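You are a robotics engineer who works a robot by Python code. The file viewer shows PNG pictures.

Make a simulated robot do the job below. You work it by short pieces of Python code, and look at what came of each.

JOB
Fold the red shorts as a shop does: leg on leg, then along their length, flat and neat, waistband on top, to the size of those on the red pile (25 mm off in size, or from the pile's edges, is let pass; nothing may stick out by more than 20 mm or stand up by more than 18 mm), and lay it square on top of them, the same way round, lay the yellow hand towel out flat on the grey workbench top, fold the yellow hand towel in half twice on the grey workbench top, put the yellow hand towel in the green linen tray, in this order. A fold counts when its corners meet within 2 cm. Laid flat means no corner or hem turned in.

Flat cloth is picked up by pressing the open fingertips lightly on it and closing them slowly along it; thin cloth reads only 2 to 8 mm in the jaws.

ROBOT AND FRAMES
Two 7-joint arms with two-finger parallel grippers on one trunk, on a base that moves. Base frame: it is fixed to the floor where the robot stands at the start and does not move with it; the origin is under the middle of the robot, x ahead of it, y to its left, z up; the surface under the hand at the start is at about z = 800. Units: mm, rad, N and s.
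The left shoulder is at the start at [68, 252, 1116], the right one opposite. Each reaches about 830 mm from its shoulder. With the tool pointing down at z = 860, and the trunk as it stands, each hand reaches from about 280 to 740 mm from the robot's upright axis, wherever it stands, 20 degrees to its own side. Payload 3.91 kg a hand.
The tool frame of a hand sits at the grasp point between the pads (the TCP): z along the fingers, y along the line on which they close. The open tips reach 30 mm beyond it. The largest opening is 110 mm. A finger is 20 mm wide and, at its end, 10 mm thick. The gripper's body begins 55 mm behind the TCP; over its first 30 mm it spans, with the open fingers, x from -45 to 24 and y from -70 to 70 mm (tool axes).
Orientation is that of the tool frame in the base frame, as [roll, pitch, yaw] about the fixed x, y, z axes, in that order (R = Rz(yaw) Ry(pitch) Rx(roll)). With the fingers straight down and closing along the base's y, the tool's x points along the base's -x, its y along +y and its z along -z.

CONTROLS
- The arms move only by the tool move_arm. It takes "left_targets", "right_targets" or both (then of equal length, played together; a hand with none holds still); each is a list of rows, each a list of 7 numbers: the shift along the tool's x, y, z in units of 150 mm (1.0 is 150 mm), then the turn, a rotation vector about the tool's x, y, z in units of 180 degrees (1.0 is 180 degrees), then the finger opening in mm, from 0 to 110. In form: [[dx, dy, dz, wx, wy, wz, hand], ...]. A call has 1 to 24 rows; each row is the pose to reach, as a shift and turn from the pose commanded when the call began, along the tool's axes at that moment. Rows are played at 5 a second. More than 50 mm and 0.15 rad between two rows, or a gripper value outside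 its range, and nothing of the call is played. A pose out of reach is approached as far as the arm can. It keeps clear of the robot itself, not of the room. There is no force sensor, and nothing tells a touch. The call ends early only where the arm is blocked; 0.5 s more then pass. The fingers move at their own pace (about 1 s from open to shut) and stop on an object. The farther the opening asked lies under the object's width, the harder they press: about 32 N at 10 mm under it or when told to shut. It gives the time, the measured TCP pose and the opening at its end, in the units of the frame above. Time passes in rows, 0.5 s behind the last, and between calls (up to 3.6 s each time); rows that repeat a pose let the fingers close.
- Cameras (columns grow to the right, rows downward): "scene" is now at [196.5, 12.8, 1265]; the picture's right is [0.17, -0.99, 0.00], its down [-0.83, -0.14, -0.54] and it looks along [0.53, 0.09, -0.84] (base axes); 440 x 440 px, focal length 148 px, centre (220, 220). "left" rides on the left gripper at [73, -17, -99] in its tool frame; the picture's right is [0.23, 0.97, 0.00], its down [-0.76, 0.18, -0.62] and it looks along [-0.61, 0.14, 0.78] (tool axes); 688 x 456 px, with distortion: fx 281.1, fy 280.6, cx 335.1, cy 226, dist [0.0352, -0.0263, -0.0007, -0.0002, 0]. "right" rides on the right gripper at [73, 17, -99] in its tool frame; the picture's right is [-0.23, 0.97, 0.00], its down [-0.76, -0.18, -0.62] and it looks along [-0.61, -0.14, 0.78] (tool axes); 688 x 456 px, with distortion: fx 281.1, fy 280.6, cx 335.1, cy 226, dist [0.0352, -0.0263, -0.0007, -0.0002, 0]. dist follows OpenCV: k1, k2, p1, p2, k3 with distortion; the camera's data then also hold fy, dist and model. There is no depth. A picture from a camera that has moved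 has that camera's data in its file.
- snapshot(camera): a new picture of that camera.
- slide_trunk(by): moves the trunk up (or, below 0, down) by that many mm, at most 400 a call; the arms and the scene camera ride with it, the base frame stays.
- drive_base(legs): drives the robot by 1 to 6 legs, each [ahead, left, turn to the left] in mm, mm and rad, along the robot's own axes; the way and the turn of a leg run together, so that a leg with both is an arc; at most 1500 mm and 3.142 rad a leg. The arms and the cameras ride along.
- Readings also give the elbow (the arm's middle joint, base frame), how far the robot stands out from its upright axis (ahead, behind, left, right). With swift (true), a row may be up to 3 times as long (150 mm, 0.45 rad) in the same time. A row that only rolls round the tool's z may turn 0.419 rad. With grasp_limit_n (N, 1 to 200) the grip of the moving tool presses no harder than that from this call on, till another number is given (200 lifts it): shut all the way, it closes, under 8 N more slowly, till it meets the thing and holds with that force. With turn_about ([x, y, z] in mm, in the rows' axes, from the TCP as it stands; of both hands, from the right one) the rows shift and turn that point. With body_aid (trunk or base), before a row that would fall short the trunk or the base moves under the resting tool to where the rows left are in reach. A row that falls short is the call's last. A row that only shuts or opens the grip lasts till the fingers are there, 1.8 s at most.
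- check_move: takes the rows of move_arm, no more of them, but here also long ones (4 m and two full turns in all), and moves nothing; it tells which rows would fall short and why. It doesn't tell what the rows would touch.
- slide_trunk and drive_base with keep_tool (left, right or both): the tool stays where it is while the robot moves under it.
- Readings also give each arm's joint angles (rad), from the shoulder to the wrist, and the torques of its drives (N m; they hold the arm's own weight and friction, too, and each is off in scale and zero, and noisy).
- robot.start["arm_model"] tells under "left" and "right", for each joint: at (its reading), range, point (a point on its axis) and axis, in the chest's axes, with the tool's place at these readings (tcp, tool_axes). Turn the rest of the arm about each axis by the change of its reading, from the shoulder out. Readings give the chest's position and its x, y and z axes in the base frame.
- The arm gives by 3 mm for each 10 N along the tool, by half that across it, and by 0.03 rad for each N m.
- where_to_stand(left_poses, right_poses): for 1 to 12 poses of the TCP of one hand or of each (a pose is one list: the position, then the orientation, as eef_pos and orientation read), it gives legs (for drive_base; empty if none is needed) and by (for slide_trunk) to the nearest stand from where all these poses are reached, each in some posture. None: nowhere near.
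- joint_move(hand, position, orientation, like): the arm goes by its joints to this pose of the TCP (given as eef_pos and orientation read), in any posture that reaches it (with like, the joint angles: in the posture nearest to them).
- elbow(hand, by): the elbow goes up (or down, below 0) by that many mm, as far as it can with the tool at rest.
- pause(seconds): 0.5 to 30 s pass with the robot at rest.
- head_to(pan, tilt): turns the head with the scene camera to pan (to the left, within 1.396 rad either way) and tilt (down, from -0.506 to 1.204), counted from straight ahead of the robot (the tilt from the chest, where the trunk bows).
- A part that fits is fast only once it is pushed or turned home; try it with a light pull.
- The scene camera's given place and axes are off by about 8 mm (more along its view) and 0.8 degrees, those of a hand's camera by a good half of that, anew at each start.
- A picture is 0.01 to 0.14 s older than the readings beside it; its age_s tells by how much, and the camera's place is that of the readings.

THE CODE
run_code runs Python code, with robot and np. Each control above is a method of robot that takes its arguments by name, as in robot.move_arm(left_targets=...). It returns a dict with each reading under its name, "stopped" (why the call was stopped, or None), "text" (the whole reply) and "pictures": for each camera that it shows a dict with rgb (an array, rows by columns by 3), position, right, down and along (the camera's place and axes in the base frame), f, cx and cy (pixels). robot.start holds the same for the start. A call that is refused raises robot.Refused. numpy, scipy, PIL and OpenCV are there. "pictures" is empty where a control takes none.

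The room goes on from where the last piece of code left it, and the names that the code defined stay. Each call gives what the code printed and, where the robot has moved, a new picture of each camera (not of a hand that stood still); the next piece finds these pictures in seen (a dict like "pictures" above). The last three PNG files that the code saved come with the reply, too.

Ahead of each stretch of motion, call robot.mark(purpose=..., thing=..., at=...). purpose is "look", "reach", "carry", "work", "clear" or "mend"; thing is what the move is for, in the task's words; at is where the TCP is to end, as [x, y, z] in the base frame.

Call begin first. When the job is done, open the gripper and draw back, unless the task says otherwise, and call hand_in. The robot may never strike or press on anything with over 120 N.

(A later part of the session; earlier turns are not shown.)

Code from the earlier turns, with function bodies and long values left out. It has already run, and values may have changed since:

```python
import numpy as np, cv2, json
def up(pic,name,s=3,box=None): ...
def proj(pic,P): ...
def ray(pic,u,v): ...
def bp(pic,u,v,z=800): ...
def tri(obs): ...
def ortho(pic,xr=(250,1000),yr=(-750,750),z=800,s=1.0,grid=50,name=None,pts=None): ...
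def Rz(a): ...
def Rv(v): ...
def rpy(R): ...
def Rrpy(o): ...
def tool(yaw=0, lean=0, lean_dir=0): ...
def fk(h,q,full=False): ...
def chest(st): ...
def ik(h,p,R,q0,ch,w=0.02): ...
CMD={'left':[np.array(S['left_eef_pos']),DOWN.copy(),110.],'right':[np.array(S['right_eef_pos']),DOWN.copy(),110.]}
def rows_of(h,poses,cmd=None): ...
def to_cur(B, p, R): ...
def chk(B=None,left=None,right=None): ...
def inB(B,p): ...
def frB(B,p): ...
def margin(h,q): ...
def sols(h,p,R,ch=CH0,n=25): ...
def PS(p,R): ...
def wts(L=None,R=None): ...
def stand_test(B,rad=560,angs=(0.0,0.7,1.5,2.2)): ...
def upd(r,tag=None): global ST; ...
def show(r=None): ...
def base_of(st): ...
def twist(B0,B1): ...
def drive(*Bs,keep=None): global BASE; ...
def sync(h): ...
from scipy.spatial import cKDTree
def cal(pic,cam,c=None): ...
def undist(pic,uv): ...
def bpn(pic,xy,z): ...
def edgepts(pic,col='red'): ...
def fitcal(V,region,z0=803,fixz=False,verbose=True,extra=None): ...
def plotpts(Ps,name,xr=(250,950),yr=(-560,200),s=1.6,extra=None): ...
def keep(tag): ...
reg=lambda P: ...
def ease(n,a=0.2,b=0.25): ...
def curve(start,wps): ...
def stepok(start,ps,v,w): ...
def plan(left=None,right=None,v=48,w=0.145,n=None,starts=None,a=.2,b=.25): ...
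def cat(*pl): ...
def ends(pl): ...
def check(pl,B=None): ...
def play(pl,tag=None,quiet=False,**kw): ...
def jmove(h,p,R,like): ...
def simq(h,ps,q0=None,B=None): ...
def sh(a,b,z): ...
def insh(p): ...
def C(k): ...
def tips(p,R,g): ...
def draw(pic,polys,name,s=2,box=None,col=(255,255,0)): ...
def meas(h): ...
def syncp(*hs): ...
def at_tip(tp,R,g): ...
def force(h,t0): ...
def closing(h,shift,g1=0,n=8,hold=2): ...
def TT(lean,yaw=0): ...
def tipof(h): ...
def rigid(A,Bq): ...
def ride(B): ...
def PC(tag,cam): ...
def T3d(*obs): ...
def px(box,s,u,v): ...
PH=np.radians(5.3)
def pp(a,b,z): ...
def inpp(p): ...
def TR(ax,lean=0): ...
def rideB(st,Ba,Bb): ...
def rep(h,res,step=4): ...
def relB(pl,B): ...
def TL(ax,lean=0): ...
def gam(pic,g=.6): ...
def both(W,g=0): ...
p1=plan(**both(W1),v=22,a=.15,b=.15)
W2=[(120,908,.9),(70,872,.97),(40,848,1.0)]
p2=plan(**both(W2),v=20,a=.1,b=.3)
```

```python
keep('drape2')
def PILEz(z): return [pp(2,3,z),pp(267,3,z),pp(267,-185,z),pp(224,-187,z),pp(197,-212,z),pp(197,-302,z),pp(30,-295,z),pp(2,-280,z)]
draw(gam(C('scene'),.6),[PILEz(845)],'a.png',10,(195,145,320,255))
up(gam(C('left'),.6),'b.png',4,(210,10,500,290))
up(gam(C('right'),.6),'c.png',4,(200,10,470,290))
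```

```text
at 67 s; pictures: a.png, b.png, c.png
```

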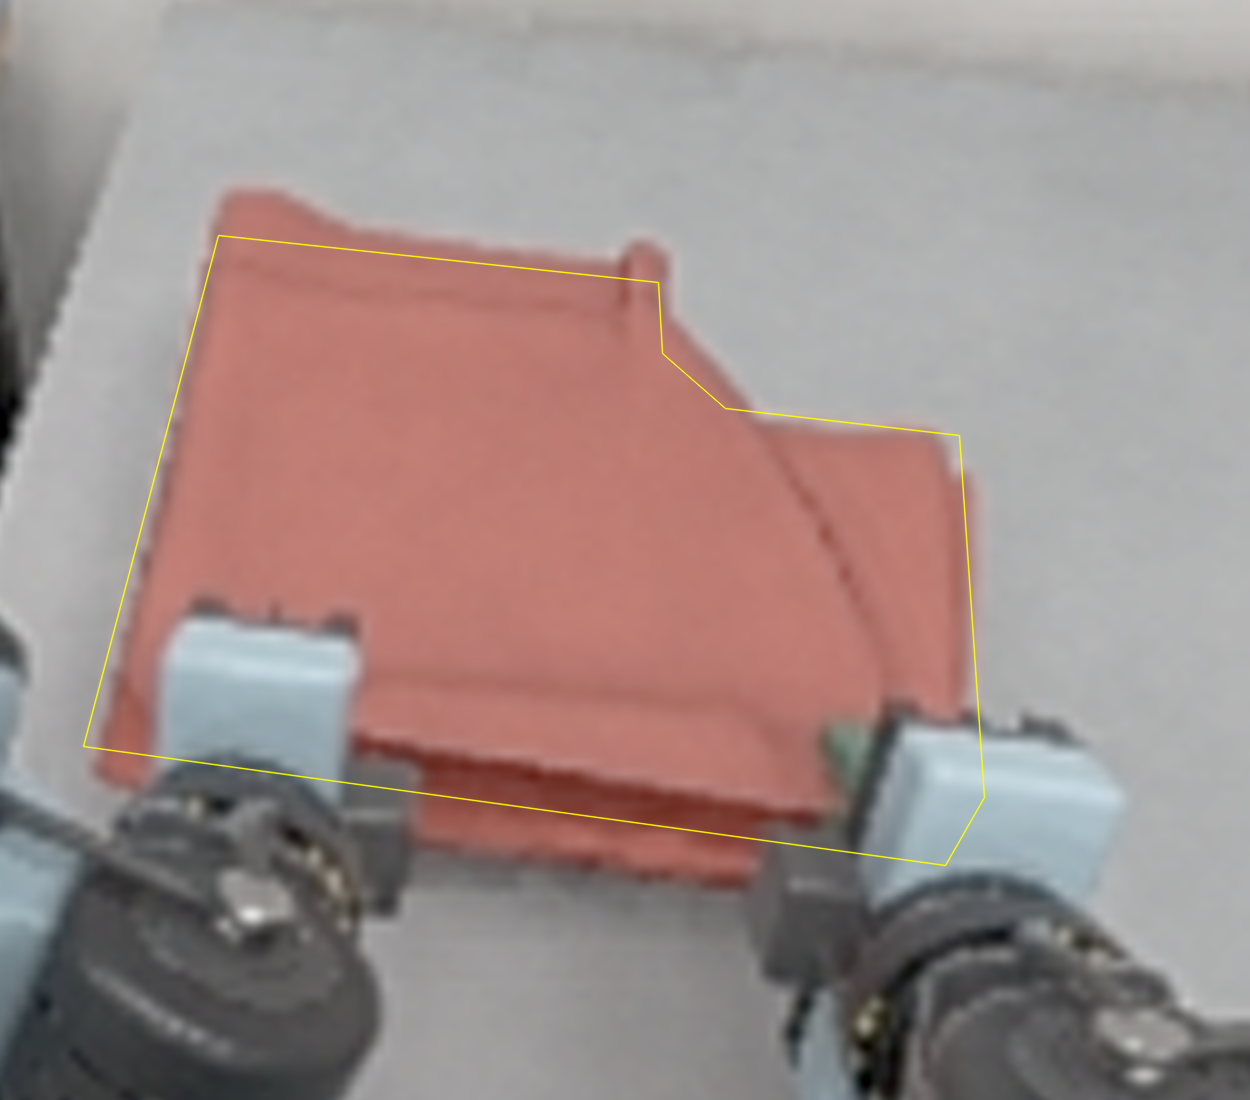

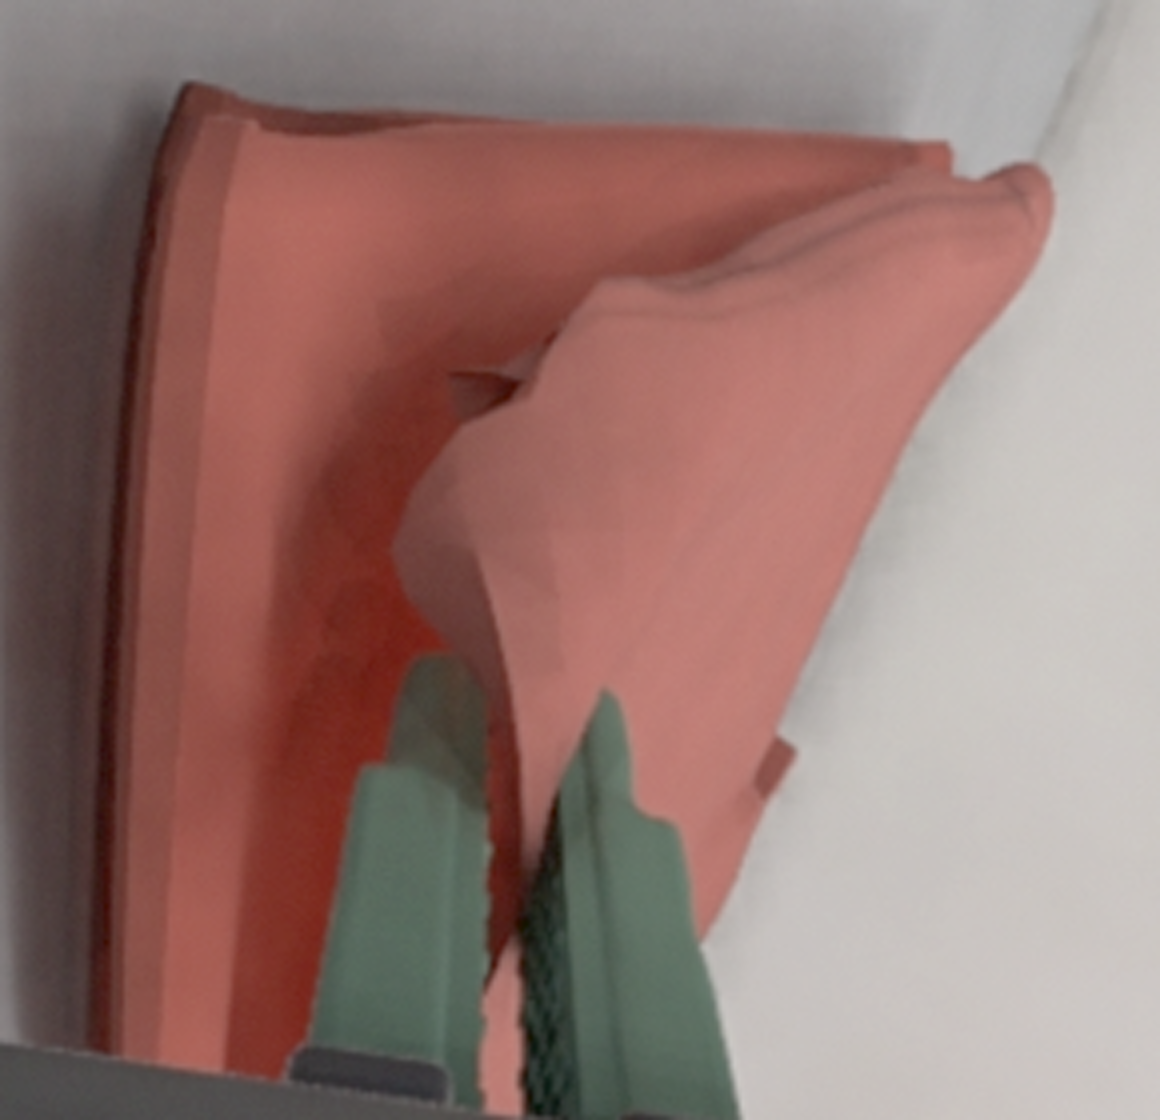

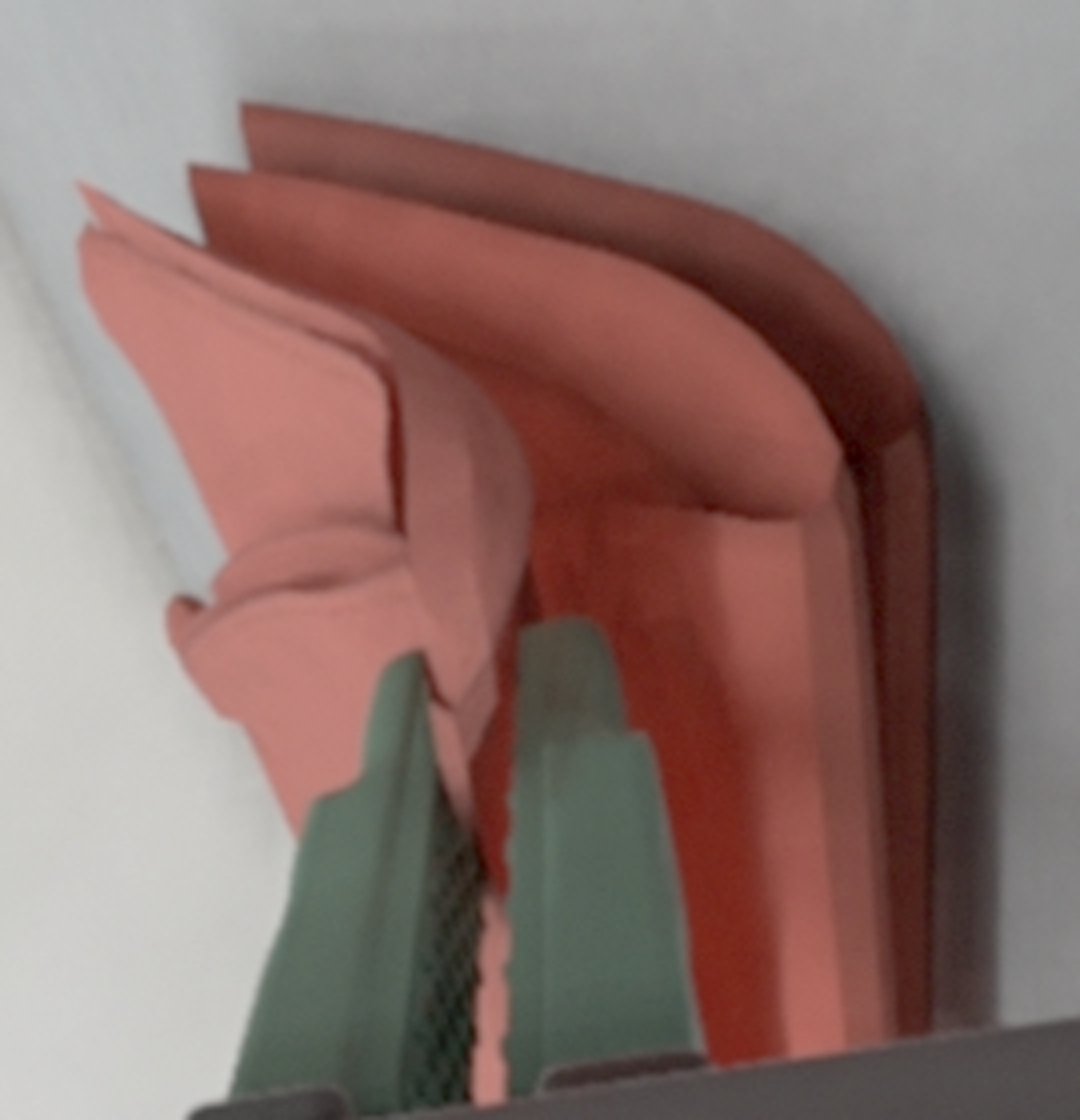

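```python
def Tp(*obs):
    P,e=tri(list(obs));print('pile coords',inpp(P).round(1),'z',P[2].round(1),[x.tolist() for x in e]);return P
sc,lc,rc=C('scene'),C('left'),C('right')
Tp((rc,*px((200,10),4,80,182)),(sc,*px((195,145),10,935,430)))
Tp((rc,*px((200,10),4,170,615)),(sc,*px((195,145),10,645,242)),(lc,*px((210,10),4,793,750)))
Tp((lc,*px((210,10),4,1050,195)),(sc,*px((195,145),10,245,190)))
print('pile hem corner',inpp(bp(rc,*px((200,10),4,190,165),817)),'pile near left',inpp(bp(lc,*px((210,10),4,250,122),830)),'pile far left',inpp(bp(lc,*px((210,10),4,947,143),830)))
```

```text
pile coords [ 212.3 -301.3] z 834.6 [[3.8, 3.0], [0.9, -0.4]]
pile coords [ 297.5 -178.9] z 844.4 [[2.4, 0.2], [0.0, -0.7], [-0.3, 1.3]]
pile coords [303.    0.4] z 843.0 [[-2.4, 2.8], [-0.7, -0.3]]
pile hem corner [ 196.75917815 -301.81872323] pile near left [3.60043872 5.22912974] pile far left [230.29931023  10.15402461]
at 67 s; pictures: none, as the robot has not moved
```

```python
p1=plan(**both([(35,849,1.0)]),n=1)
p2=plan(**both([(33,856,1.0)],32),n=3,starts=ends(p1),a=.01,b=.01)
p3=plan(**both([(5,857,.93),(-22,866,.75),(-20,930,.4),(40,985,.15)],36),v=30,starts=ends(p2))
pl=cat(p1,p2,p3);check(pl)
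for h in CMD: rep(h,simq(h,pl[h]))
if 'every row' in chk(left=pl['left'],right=pl['right'])['text']:
    robot.mark(purpose='clear',thing='red shorts',at=list(map(float,pl['left'][-1][0])))
    play(pl)
```

```text
rows 16 | right hand would fall short: row 7, 8, 9 (row 7: joint 4 at its end (1 is at the shoulder); short by 7.0 mm and 0.035 rad; another posture of the arm reaches the last pose; with body_aid the robot looks for a place from which the rows are in reach)
left maxerr 0.0 minmargin [1.04 0.72 0.72 0.16 1.49 0.06 2.69] maxstep 0.16 end [ 1.93  0.31 -1.16  1.82  1.37 -1.94 -0.16]
right maxerr 9.4 minmargin [1.12 0.89 0.81 0.02 1.48 0.02 2.5 ] maxstep 0.66 end [ 1.85  0.54 -1.04  1.95  1.38 -1.99 -0.29]
at 67 s; pictures: scene
```

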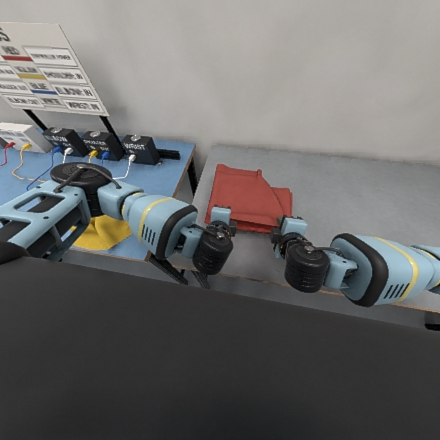

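```python
p3=plan(**both([(8,857,.85),(-16,866,.58),(-12,915,.35),(50,950,.2)],36),v=30,starts=ends(p2))
pl=cat(p1,p2,p3);check(pl)
for h in CMD: rep(h,simq(h,pl[h]))
if 'every row' in chk(left=pl['left'],right=pl['right'])['text']:
    robot.mark(purpose='clear',thing='red shorts',at=list(map(float,pl['left'][-1][0])))
    play(pl)
```

```text
rows 16 | every row is in reach
left maxerr 0.0 minmargin [1.06 0.75 0.72 0.21 1.57 0.15 2.7 ] maxstep 0.16 end [ 1.91  0.35 -1.25  1.85  1.29 -1.84 -0.16]
right maxerr 0.0 minmargin [1.04 1.02 0.81 0.04 1.5  0.23 2.73] maxstep 0.19 end [ 1.93  0.62 -1.26  1.98  1.36 -1.78 -0.27]
stopped: None t 70.7
left [430.6 430.3 980.7] err [ 0.2 -0.   1.3] [ 0.     0.007 -0.004] gap 36.2 q [ 2.01  0.36 -1.36  1.83  1.37 -1.74 -0.15] el [304.7, 715.5, 1107.5]
right [448.5 243.3 981.4] err [ 0.8 -0.8  2. ] [0.005 0.007 0.001] gap 36.0 q [ 1.95  0.63 -1.28  1.98  1.38 -1.76 -0.28] el [336.8, -52.1, 1095.1]
base [-5.25250e+01  3.39658e+02  8.90000e-02] [-50.2, 341.4, 0.088] chest [-0.6, 342.6, 1128.4]
at 71 s; pictures: scene, right, left
```

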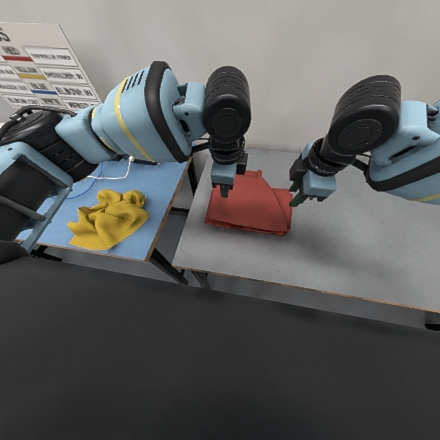

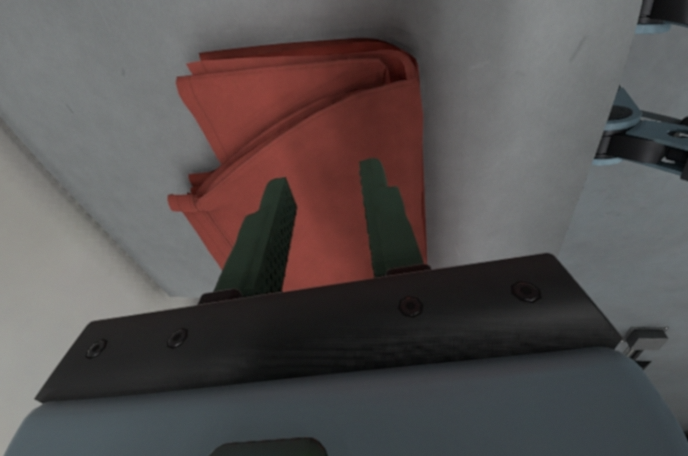

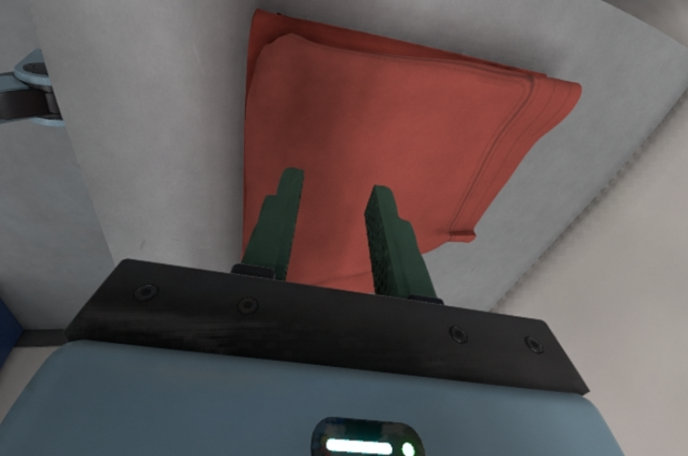

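```python
keep('placed')
up(gam(C('scene'),.7),'a.png',12,(195,155,305,245))
up(gam(C('left'),.7),'b.png',4,(225,0,600,300))
up(gam(C('right'),.7),'c.png',5,(155,25,445,295))
```

```text
at 71 s; pictures: a.png, b.png, c.png
```

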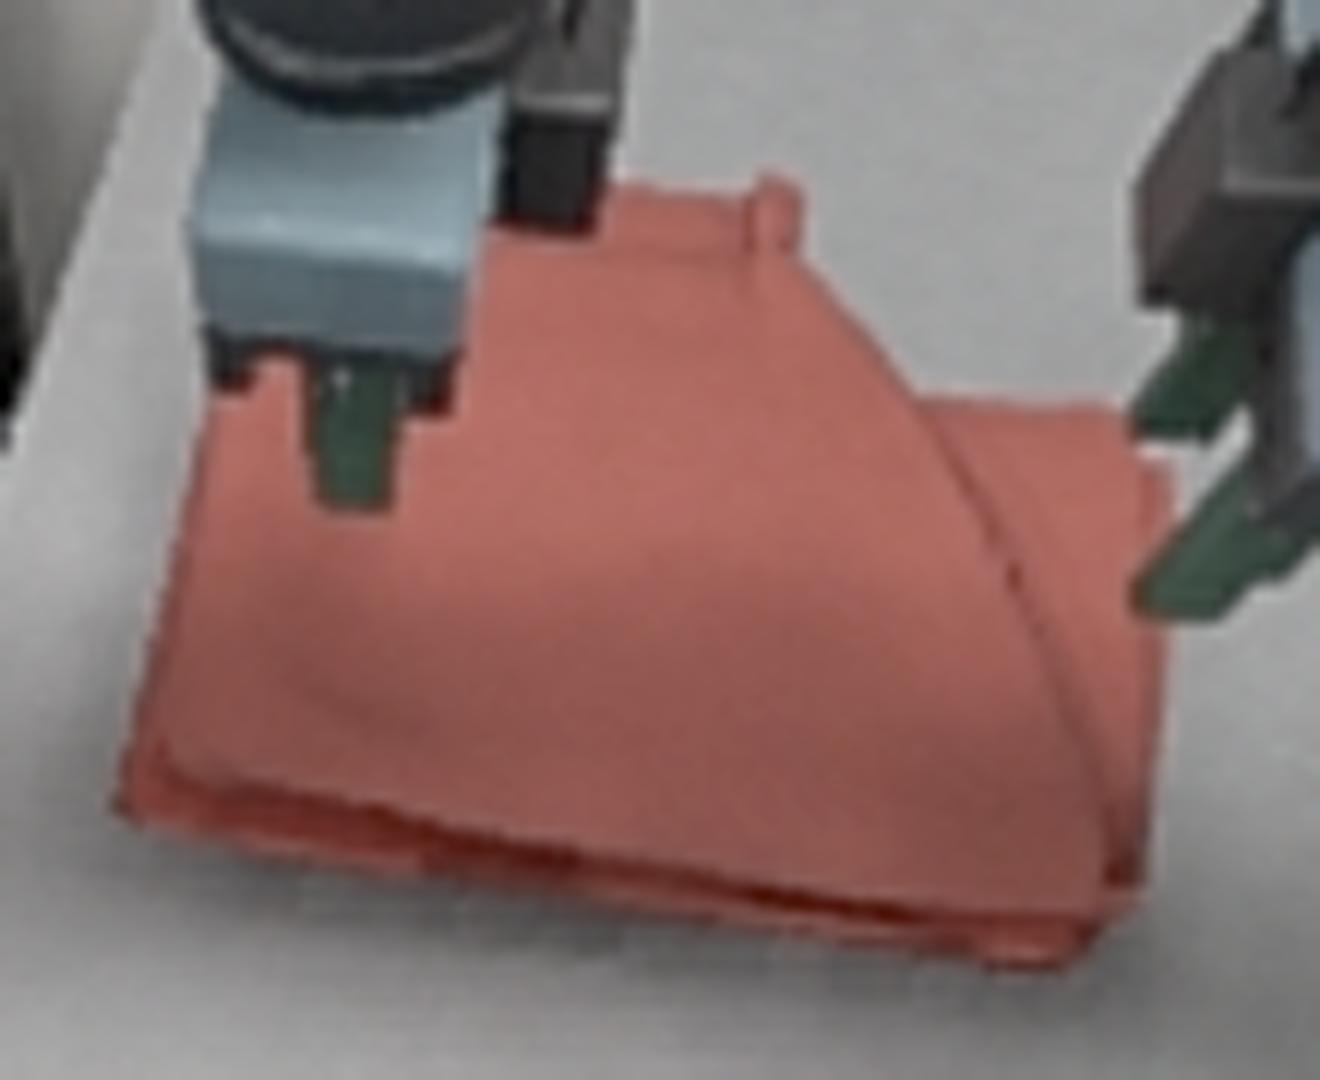

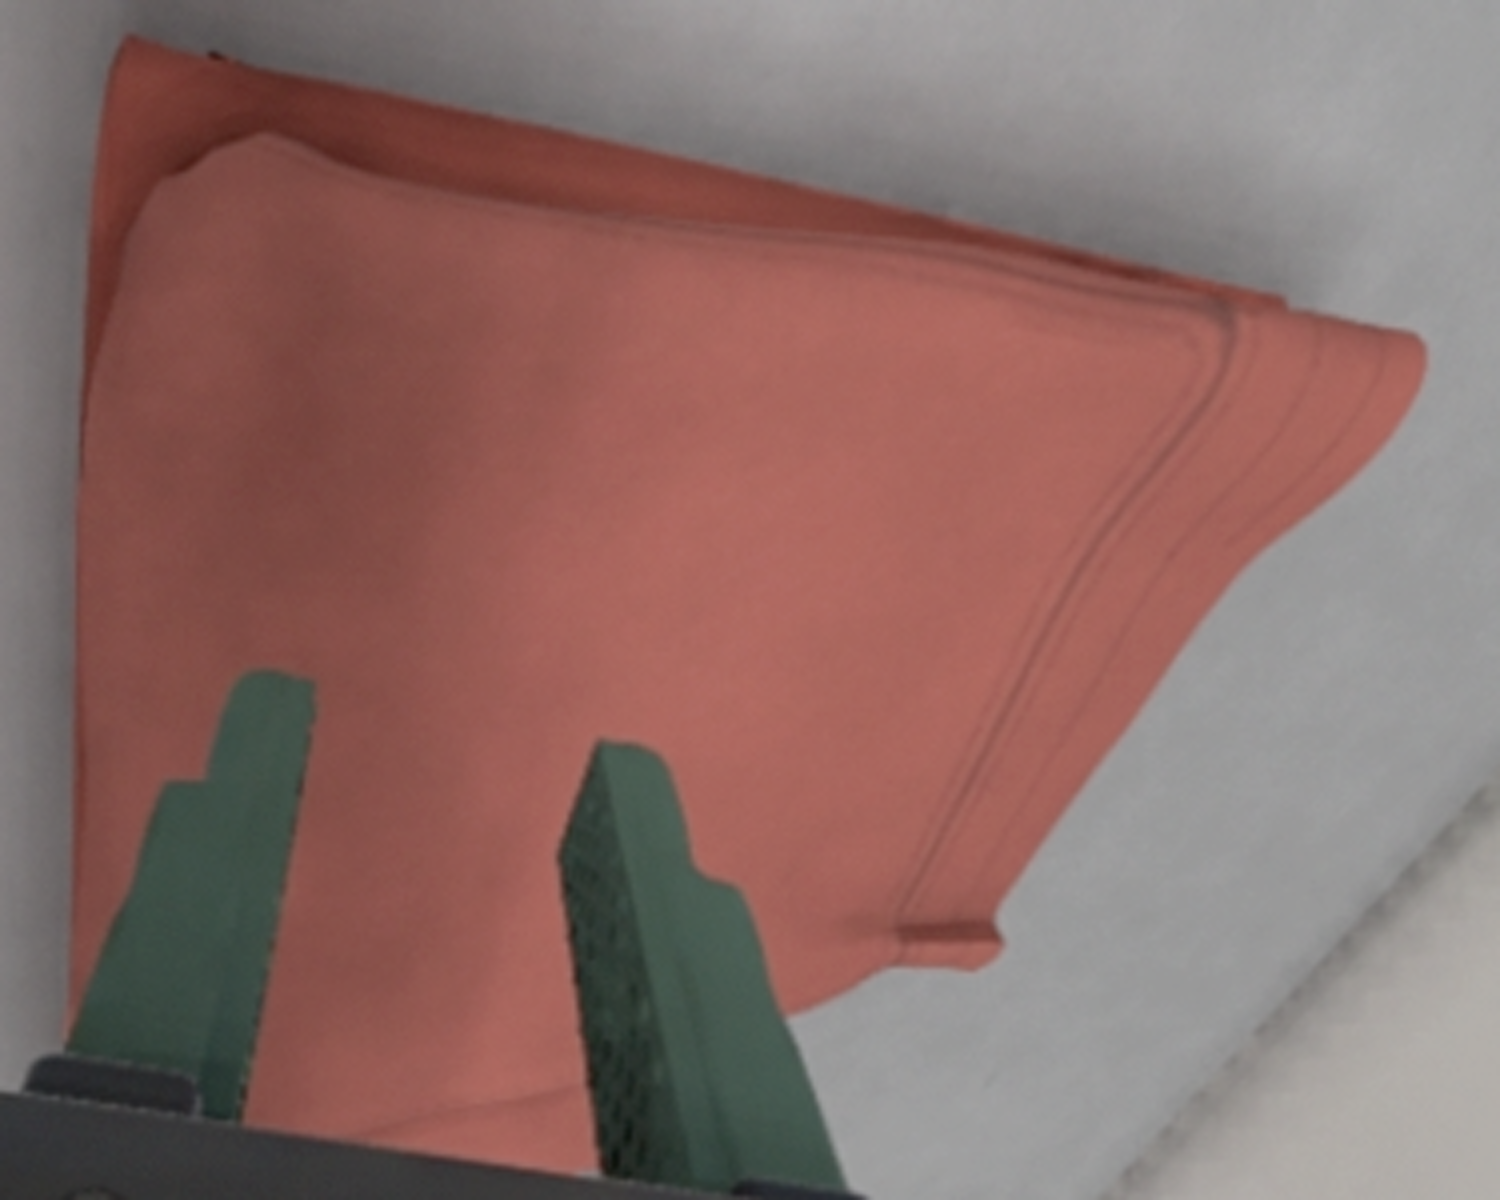

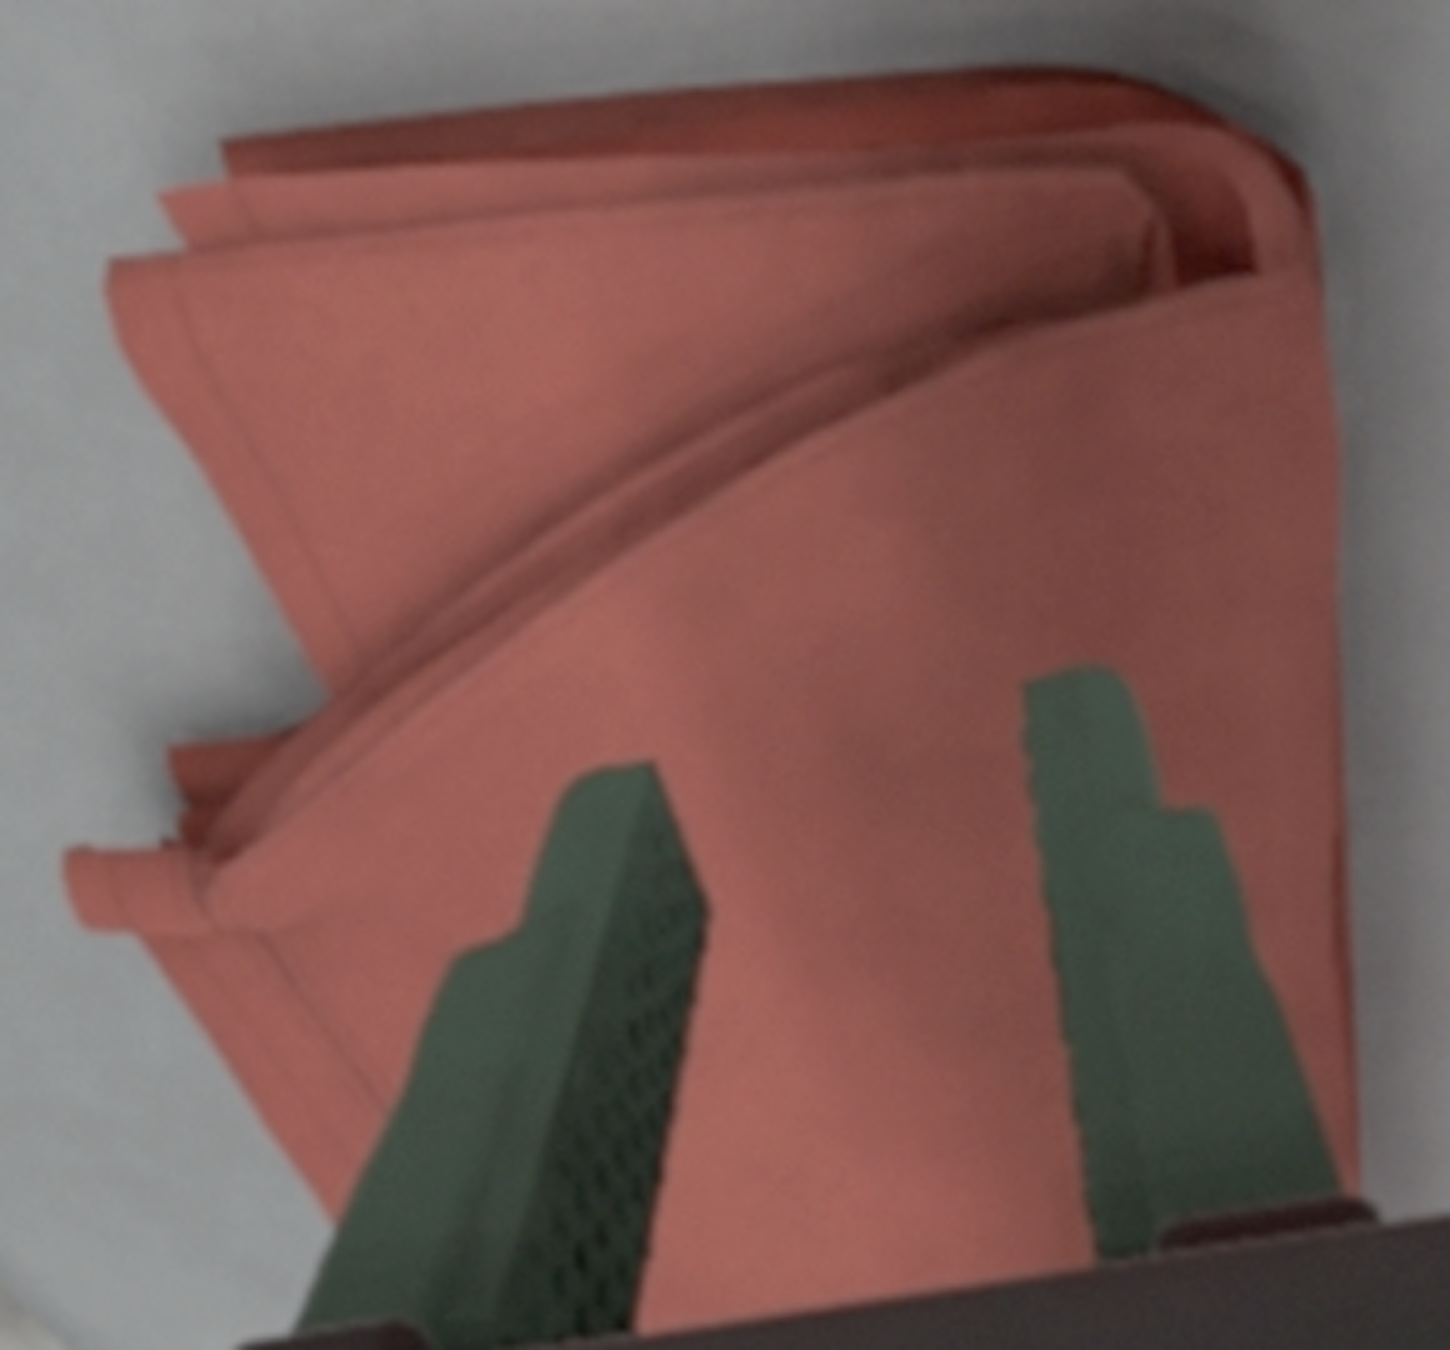

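```python
sc,lc,rc=C('scene'),C('left'),C('right')
Ls=lambda u,v:px((225,0),4,u,v);Rs=lambda u,v:px((155,25),5,u,v);Ss=lambda u,v:px((195,155),12,u,v)
def curve3(A,ptsA,Bp,polyB,zr=(800,900)):
    polyB=np.array(polyB,float);t=np.linspace(0,len(polyB)-1,600);PB=np.stack([np.interp(t,np.arange(len(polyB)),polyB[:,i]) for i in(0,1)],1);tr=cKDTree(PB)
    for u,v in ptsA:
        zs=np.arange(*zr,.5);P=np.array([bp(A,u,v,z) for z in zs]);dd,_=tr.query(proj(Bp,P));i=dd.argmin()
        print('  ',inpp(P[i]).round(),'z',zs[i],'res',dd[i].round(1))
print('seam x bulb');Tp((lc,*Ls(893,955)),(rc,*Rs(205,905)),(sc,*Ss(775,252)))
print('bulb far');Tp((lc,*Ls(1000,950)),(rc,*Rs(72,895)),(sc,*Ss(775,178)))
print('waist seam');curve3(lc,[Ls(*p) for p in[(930,860),(1000,720),(1070,585),(1130,490)]],sc,[Ss(*p) for p in[(480,232),(600,250),(745,258)]])
print('waist far edge');curve3(lc,[Ls(*p) for p in[(1000,905),(1060,820),(1150,705)]],sc,[Ss(*p) for p in[(500,172),(610,183),(745,197)]])
print('near fold');curve3(lc,[Ls(*p) for p in[(165,180),(130,235),(105,320),(85,420)]],sc,[Ss(*p) for p in[(160,745),(200,785),(380,808),(600,855),(900,905),(1100,915)]])
print('left edge');curve3(lc,[Ls(*p) for p in[(265,133),(400,182),(600,215),(800,235),(1000,255)]],sc,[Ss(*p) for p in[(160,745),(175,630),(200,480),(222,400)]])
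print('outer edge of waist half');curve3(rc,[Rs(*p) for p in[(1300,270),(1150,300),(1000,345),(800,440),(600,575),(400,725)]],sc,[Ss(*p) for p in[(1108,915),(1095,810),(1010,570),(915,410),(860,330),(800,265)]])
print('hem corner');Tp((rc,*Rs(108,262)),(sc,*Ss(1135,418)))
print('pile far left',inpp(bp(lc,*Ls(1285,298),830)),'near left',inpp(bp(lc,*Ls(128,38),828)),'pile waist corner',inpp(bp(rc,*Rs(170,748),812)),inpp(bp(rc,*Rs(165,840),830)))
for z in(850,860,870): print(z,'waist loop end',inpp(bp(lc,*Ls(1426,360),z)).round(),'seam at loop',inpp(bp(lc,*Ls(1228,340),z)).round())
Tp((lc,*Ls(1426,360)),(PC('drape2','scene'),*px((195,145),10,245,192)))
```

```text
seam x bulb
pile coords [ 246.6 -178.1] z 849.5 [[0.8, 1.1], [2.3, -1.8], [-0.2, -0.4]]
bulb far
pile coords [ 291.4 -178.9] z 843.1 [[0.2, 0.6], [0.6, -0.7], [-0.2, -0.1]]
waist seam
   [ 237. -139.] z 849.5 res 0.0
   [206. -79.] z 875.5 res 0.1
   [277. -71.] z 800.0 res 3.1
   [278. -42.] z 800.0 res 8.0
waist far edge
   [ 277. -158.] z 844.5 res 0.0
   [ 288. -130.] z 836.0 res 0.0
   [ 334. -106.] z 800.0 res 0.2
near fold
   [ 11. -12.] z 850.0 res 0.2
   [  6. -22.] z 846.0 res 0.0
   [  2. -36.] z 847.0 res 0.0
   [ -1. -52.] z 852.5 res 0.1
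left edge
   [29. -5.] z 821.0 res 0.6
   [53. -6.] z 833.5 res 0.0
   [92. -4.] z 836.0 res 0.0
   [138.   0.] z 827.5 res 0.0
   [205.   3.] z 800.0 res 2.2
outer edge of waist half
   [   5. -267.] z 859.0 res 0.0
   [  25. -267.] z 858.0 res 0.0
   [  47. -264.] z 855.0 res 0.0
   [  81. -256.] z 855.5 res 0.1
   [ 120. -241.] z 860.0 res 0.1
   [ 171. -219.] z 860.0 res 0.0
hem corner
pile coords [ 197.7 -299.5] z 838.0 [[0.7, -0.6], [-0.0, -0.2]]
pile far left [259.80132818  10.65585772] near left [4.23186381 4.50280957] pile waist corner [ 272.59157543 -197.76079157] [ 271.53768044 -182.8381226 ]
850 waist loop end [286.   7.] seam at loop [232.   2.]
860 waist loop end [274.   8.] seam at loop [222.   3.]
870 waist loop end [261.   8.] seam at loop [212.   3.]
pile coords [339.6   4.3] z 809.6 [[2.3, 1.3], [-0.2, 0.6]]
at 71 s; pictures: none, as the robot has not moved
```

```python
syncp()
pl=plan(left=[at_tip(pp(258,-22,895),TL(PH,.15),10)],right=[at_tip(pp(258,-185,895),TR(PH,.15),10)],v=40)
check(pl)
for h in CMD: rep(h,simq(h,pl[h]))
if 'every row' in chk(left=pl['left'],right=pl['right'])['text']:
    robot.mark(purpose='reach',thing='red shorts',at=list(map(float,pl['left'][-1][0])))
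    play(pl)
```

```text
rows 7 | every row is in reach
left maxerr 0.0 minmargin [0.96 0.46 1.16 0.66 1.5  0.28 2.06] maxstep 0.26 end [ 2.    0.06 -1.41  0.69  1.32 -1.5  -0.94]
right maxerr 0.0 minmargin [0.98 0.42 1.2  0.6  1.51 0.26 2.04] maxstep 0.3 end [ 1.99  0.01 -1.36  0.64  1.28 -1.51 -0.96]
stopped: None t 73.1
left [633.4 488.8 925.6] err [-2.1  1.3  0.9] [-0.002  0.    -0.005] gap 10.3 q [ 1.99  0.06 -1.38  0.7   1.3  -1.51 -0.95] el [323.8, 619.5, 1099.4]
right [648.7 325.9 922.3] err [-1.8  0.7 -2.4] [0.003 0.013 0.002] gap 9.7 q [ 1.97  0.01 -1.33  0.63  1.25 -1.52 -0.98] el [364.6, 146.9, 1096.7]
base [-5.25250e+01  3.39658e+02  8.90000e-02] [-50.1, 341.4, 0.088] chest [-2.1, 343.0, 1129.0]
at 73 s; pictures: scene, right, left
```

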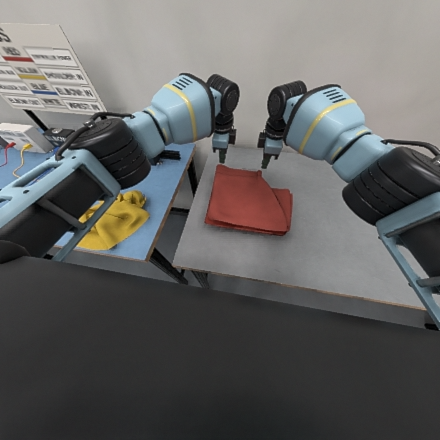

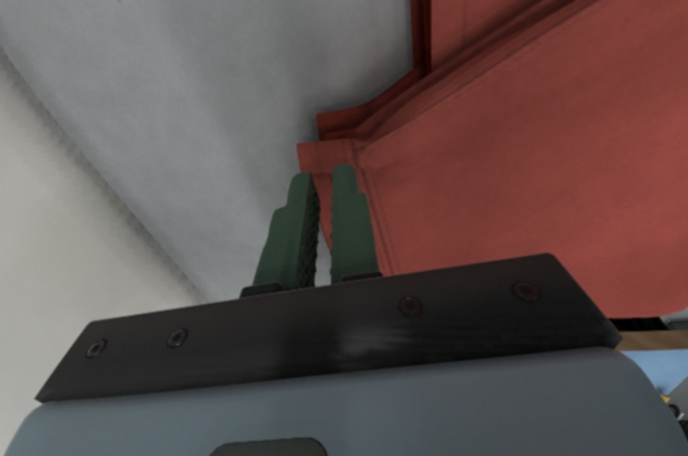

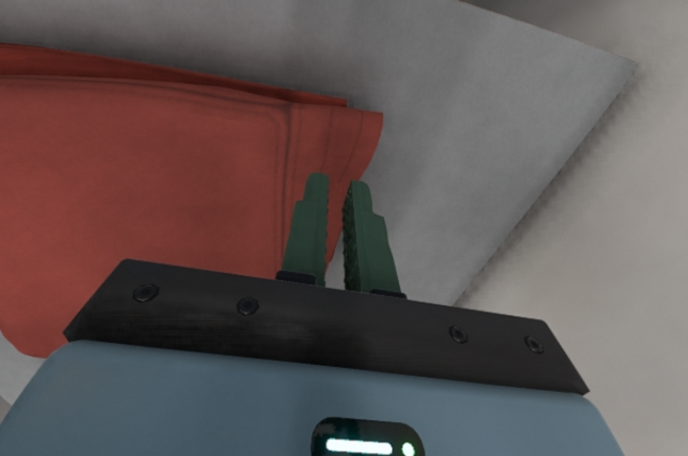

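```python
keep('overwaist')
up(gam(C('scene'),.7),'a.png',12,(195,150,305,245))
up(gam(C('left'),.7),'b.png',4,(0,20,400,380))
up(gam(C('right'),.7),'c.png',6,(270,0,520,220))
```

```text
at 73 s; pictures: a.png, b.png, c.png
```

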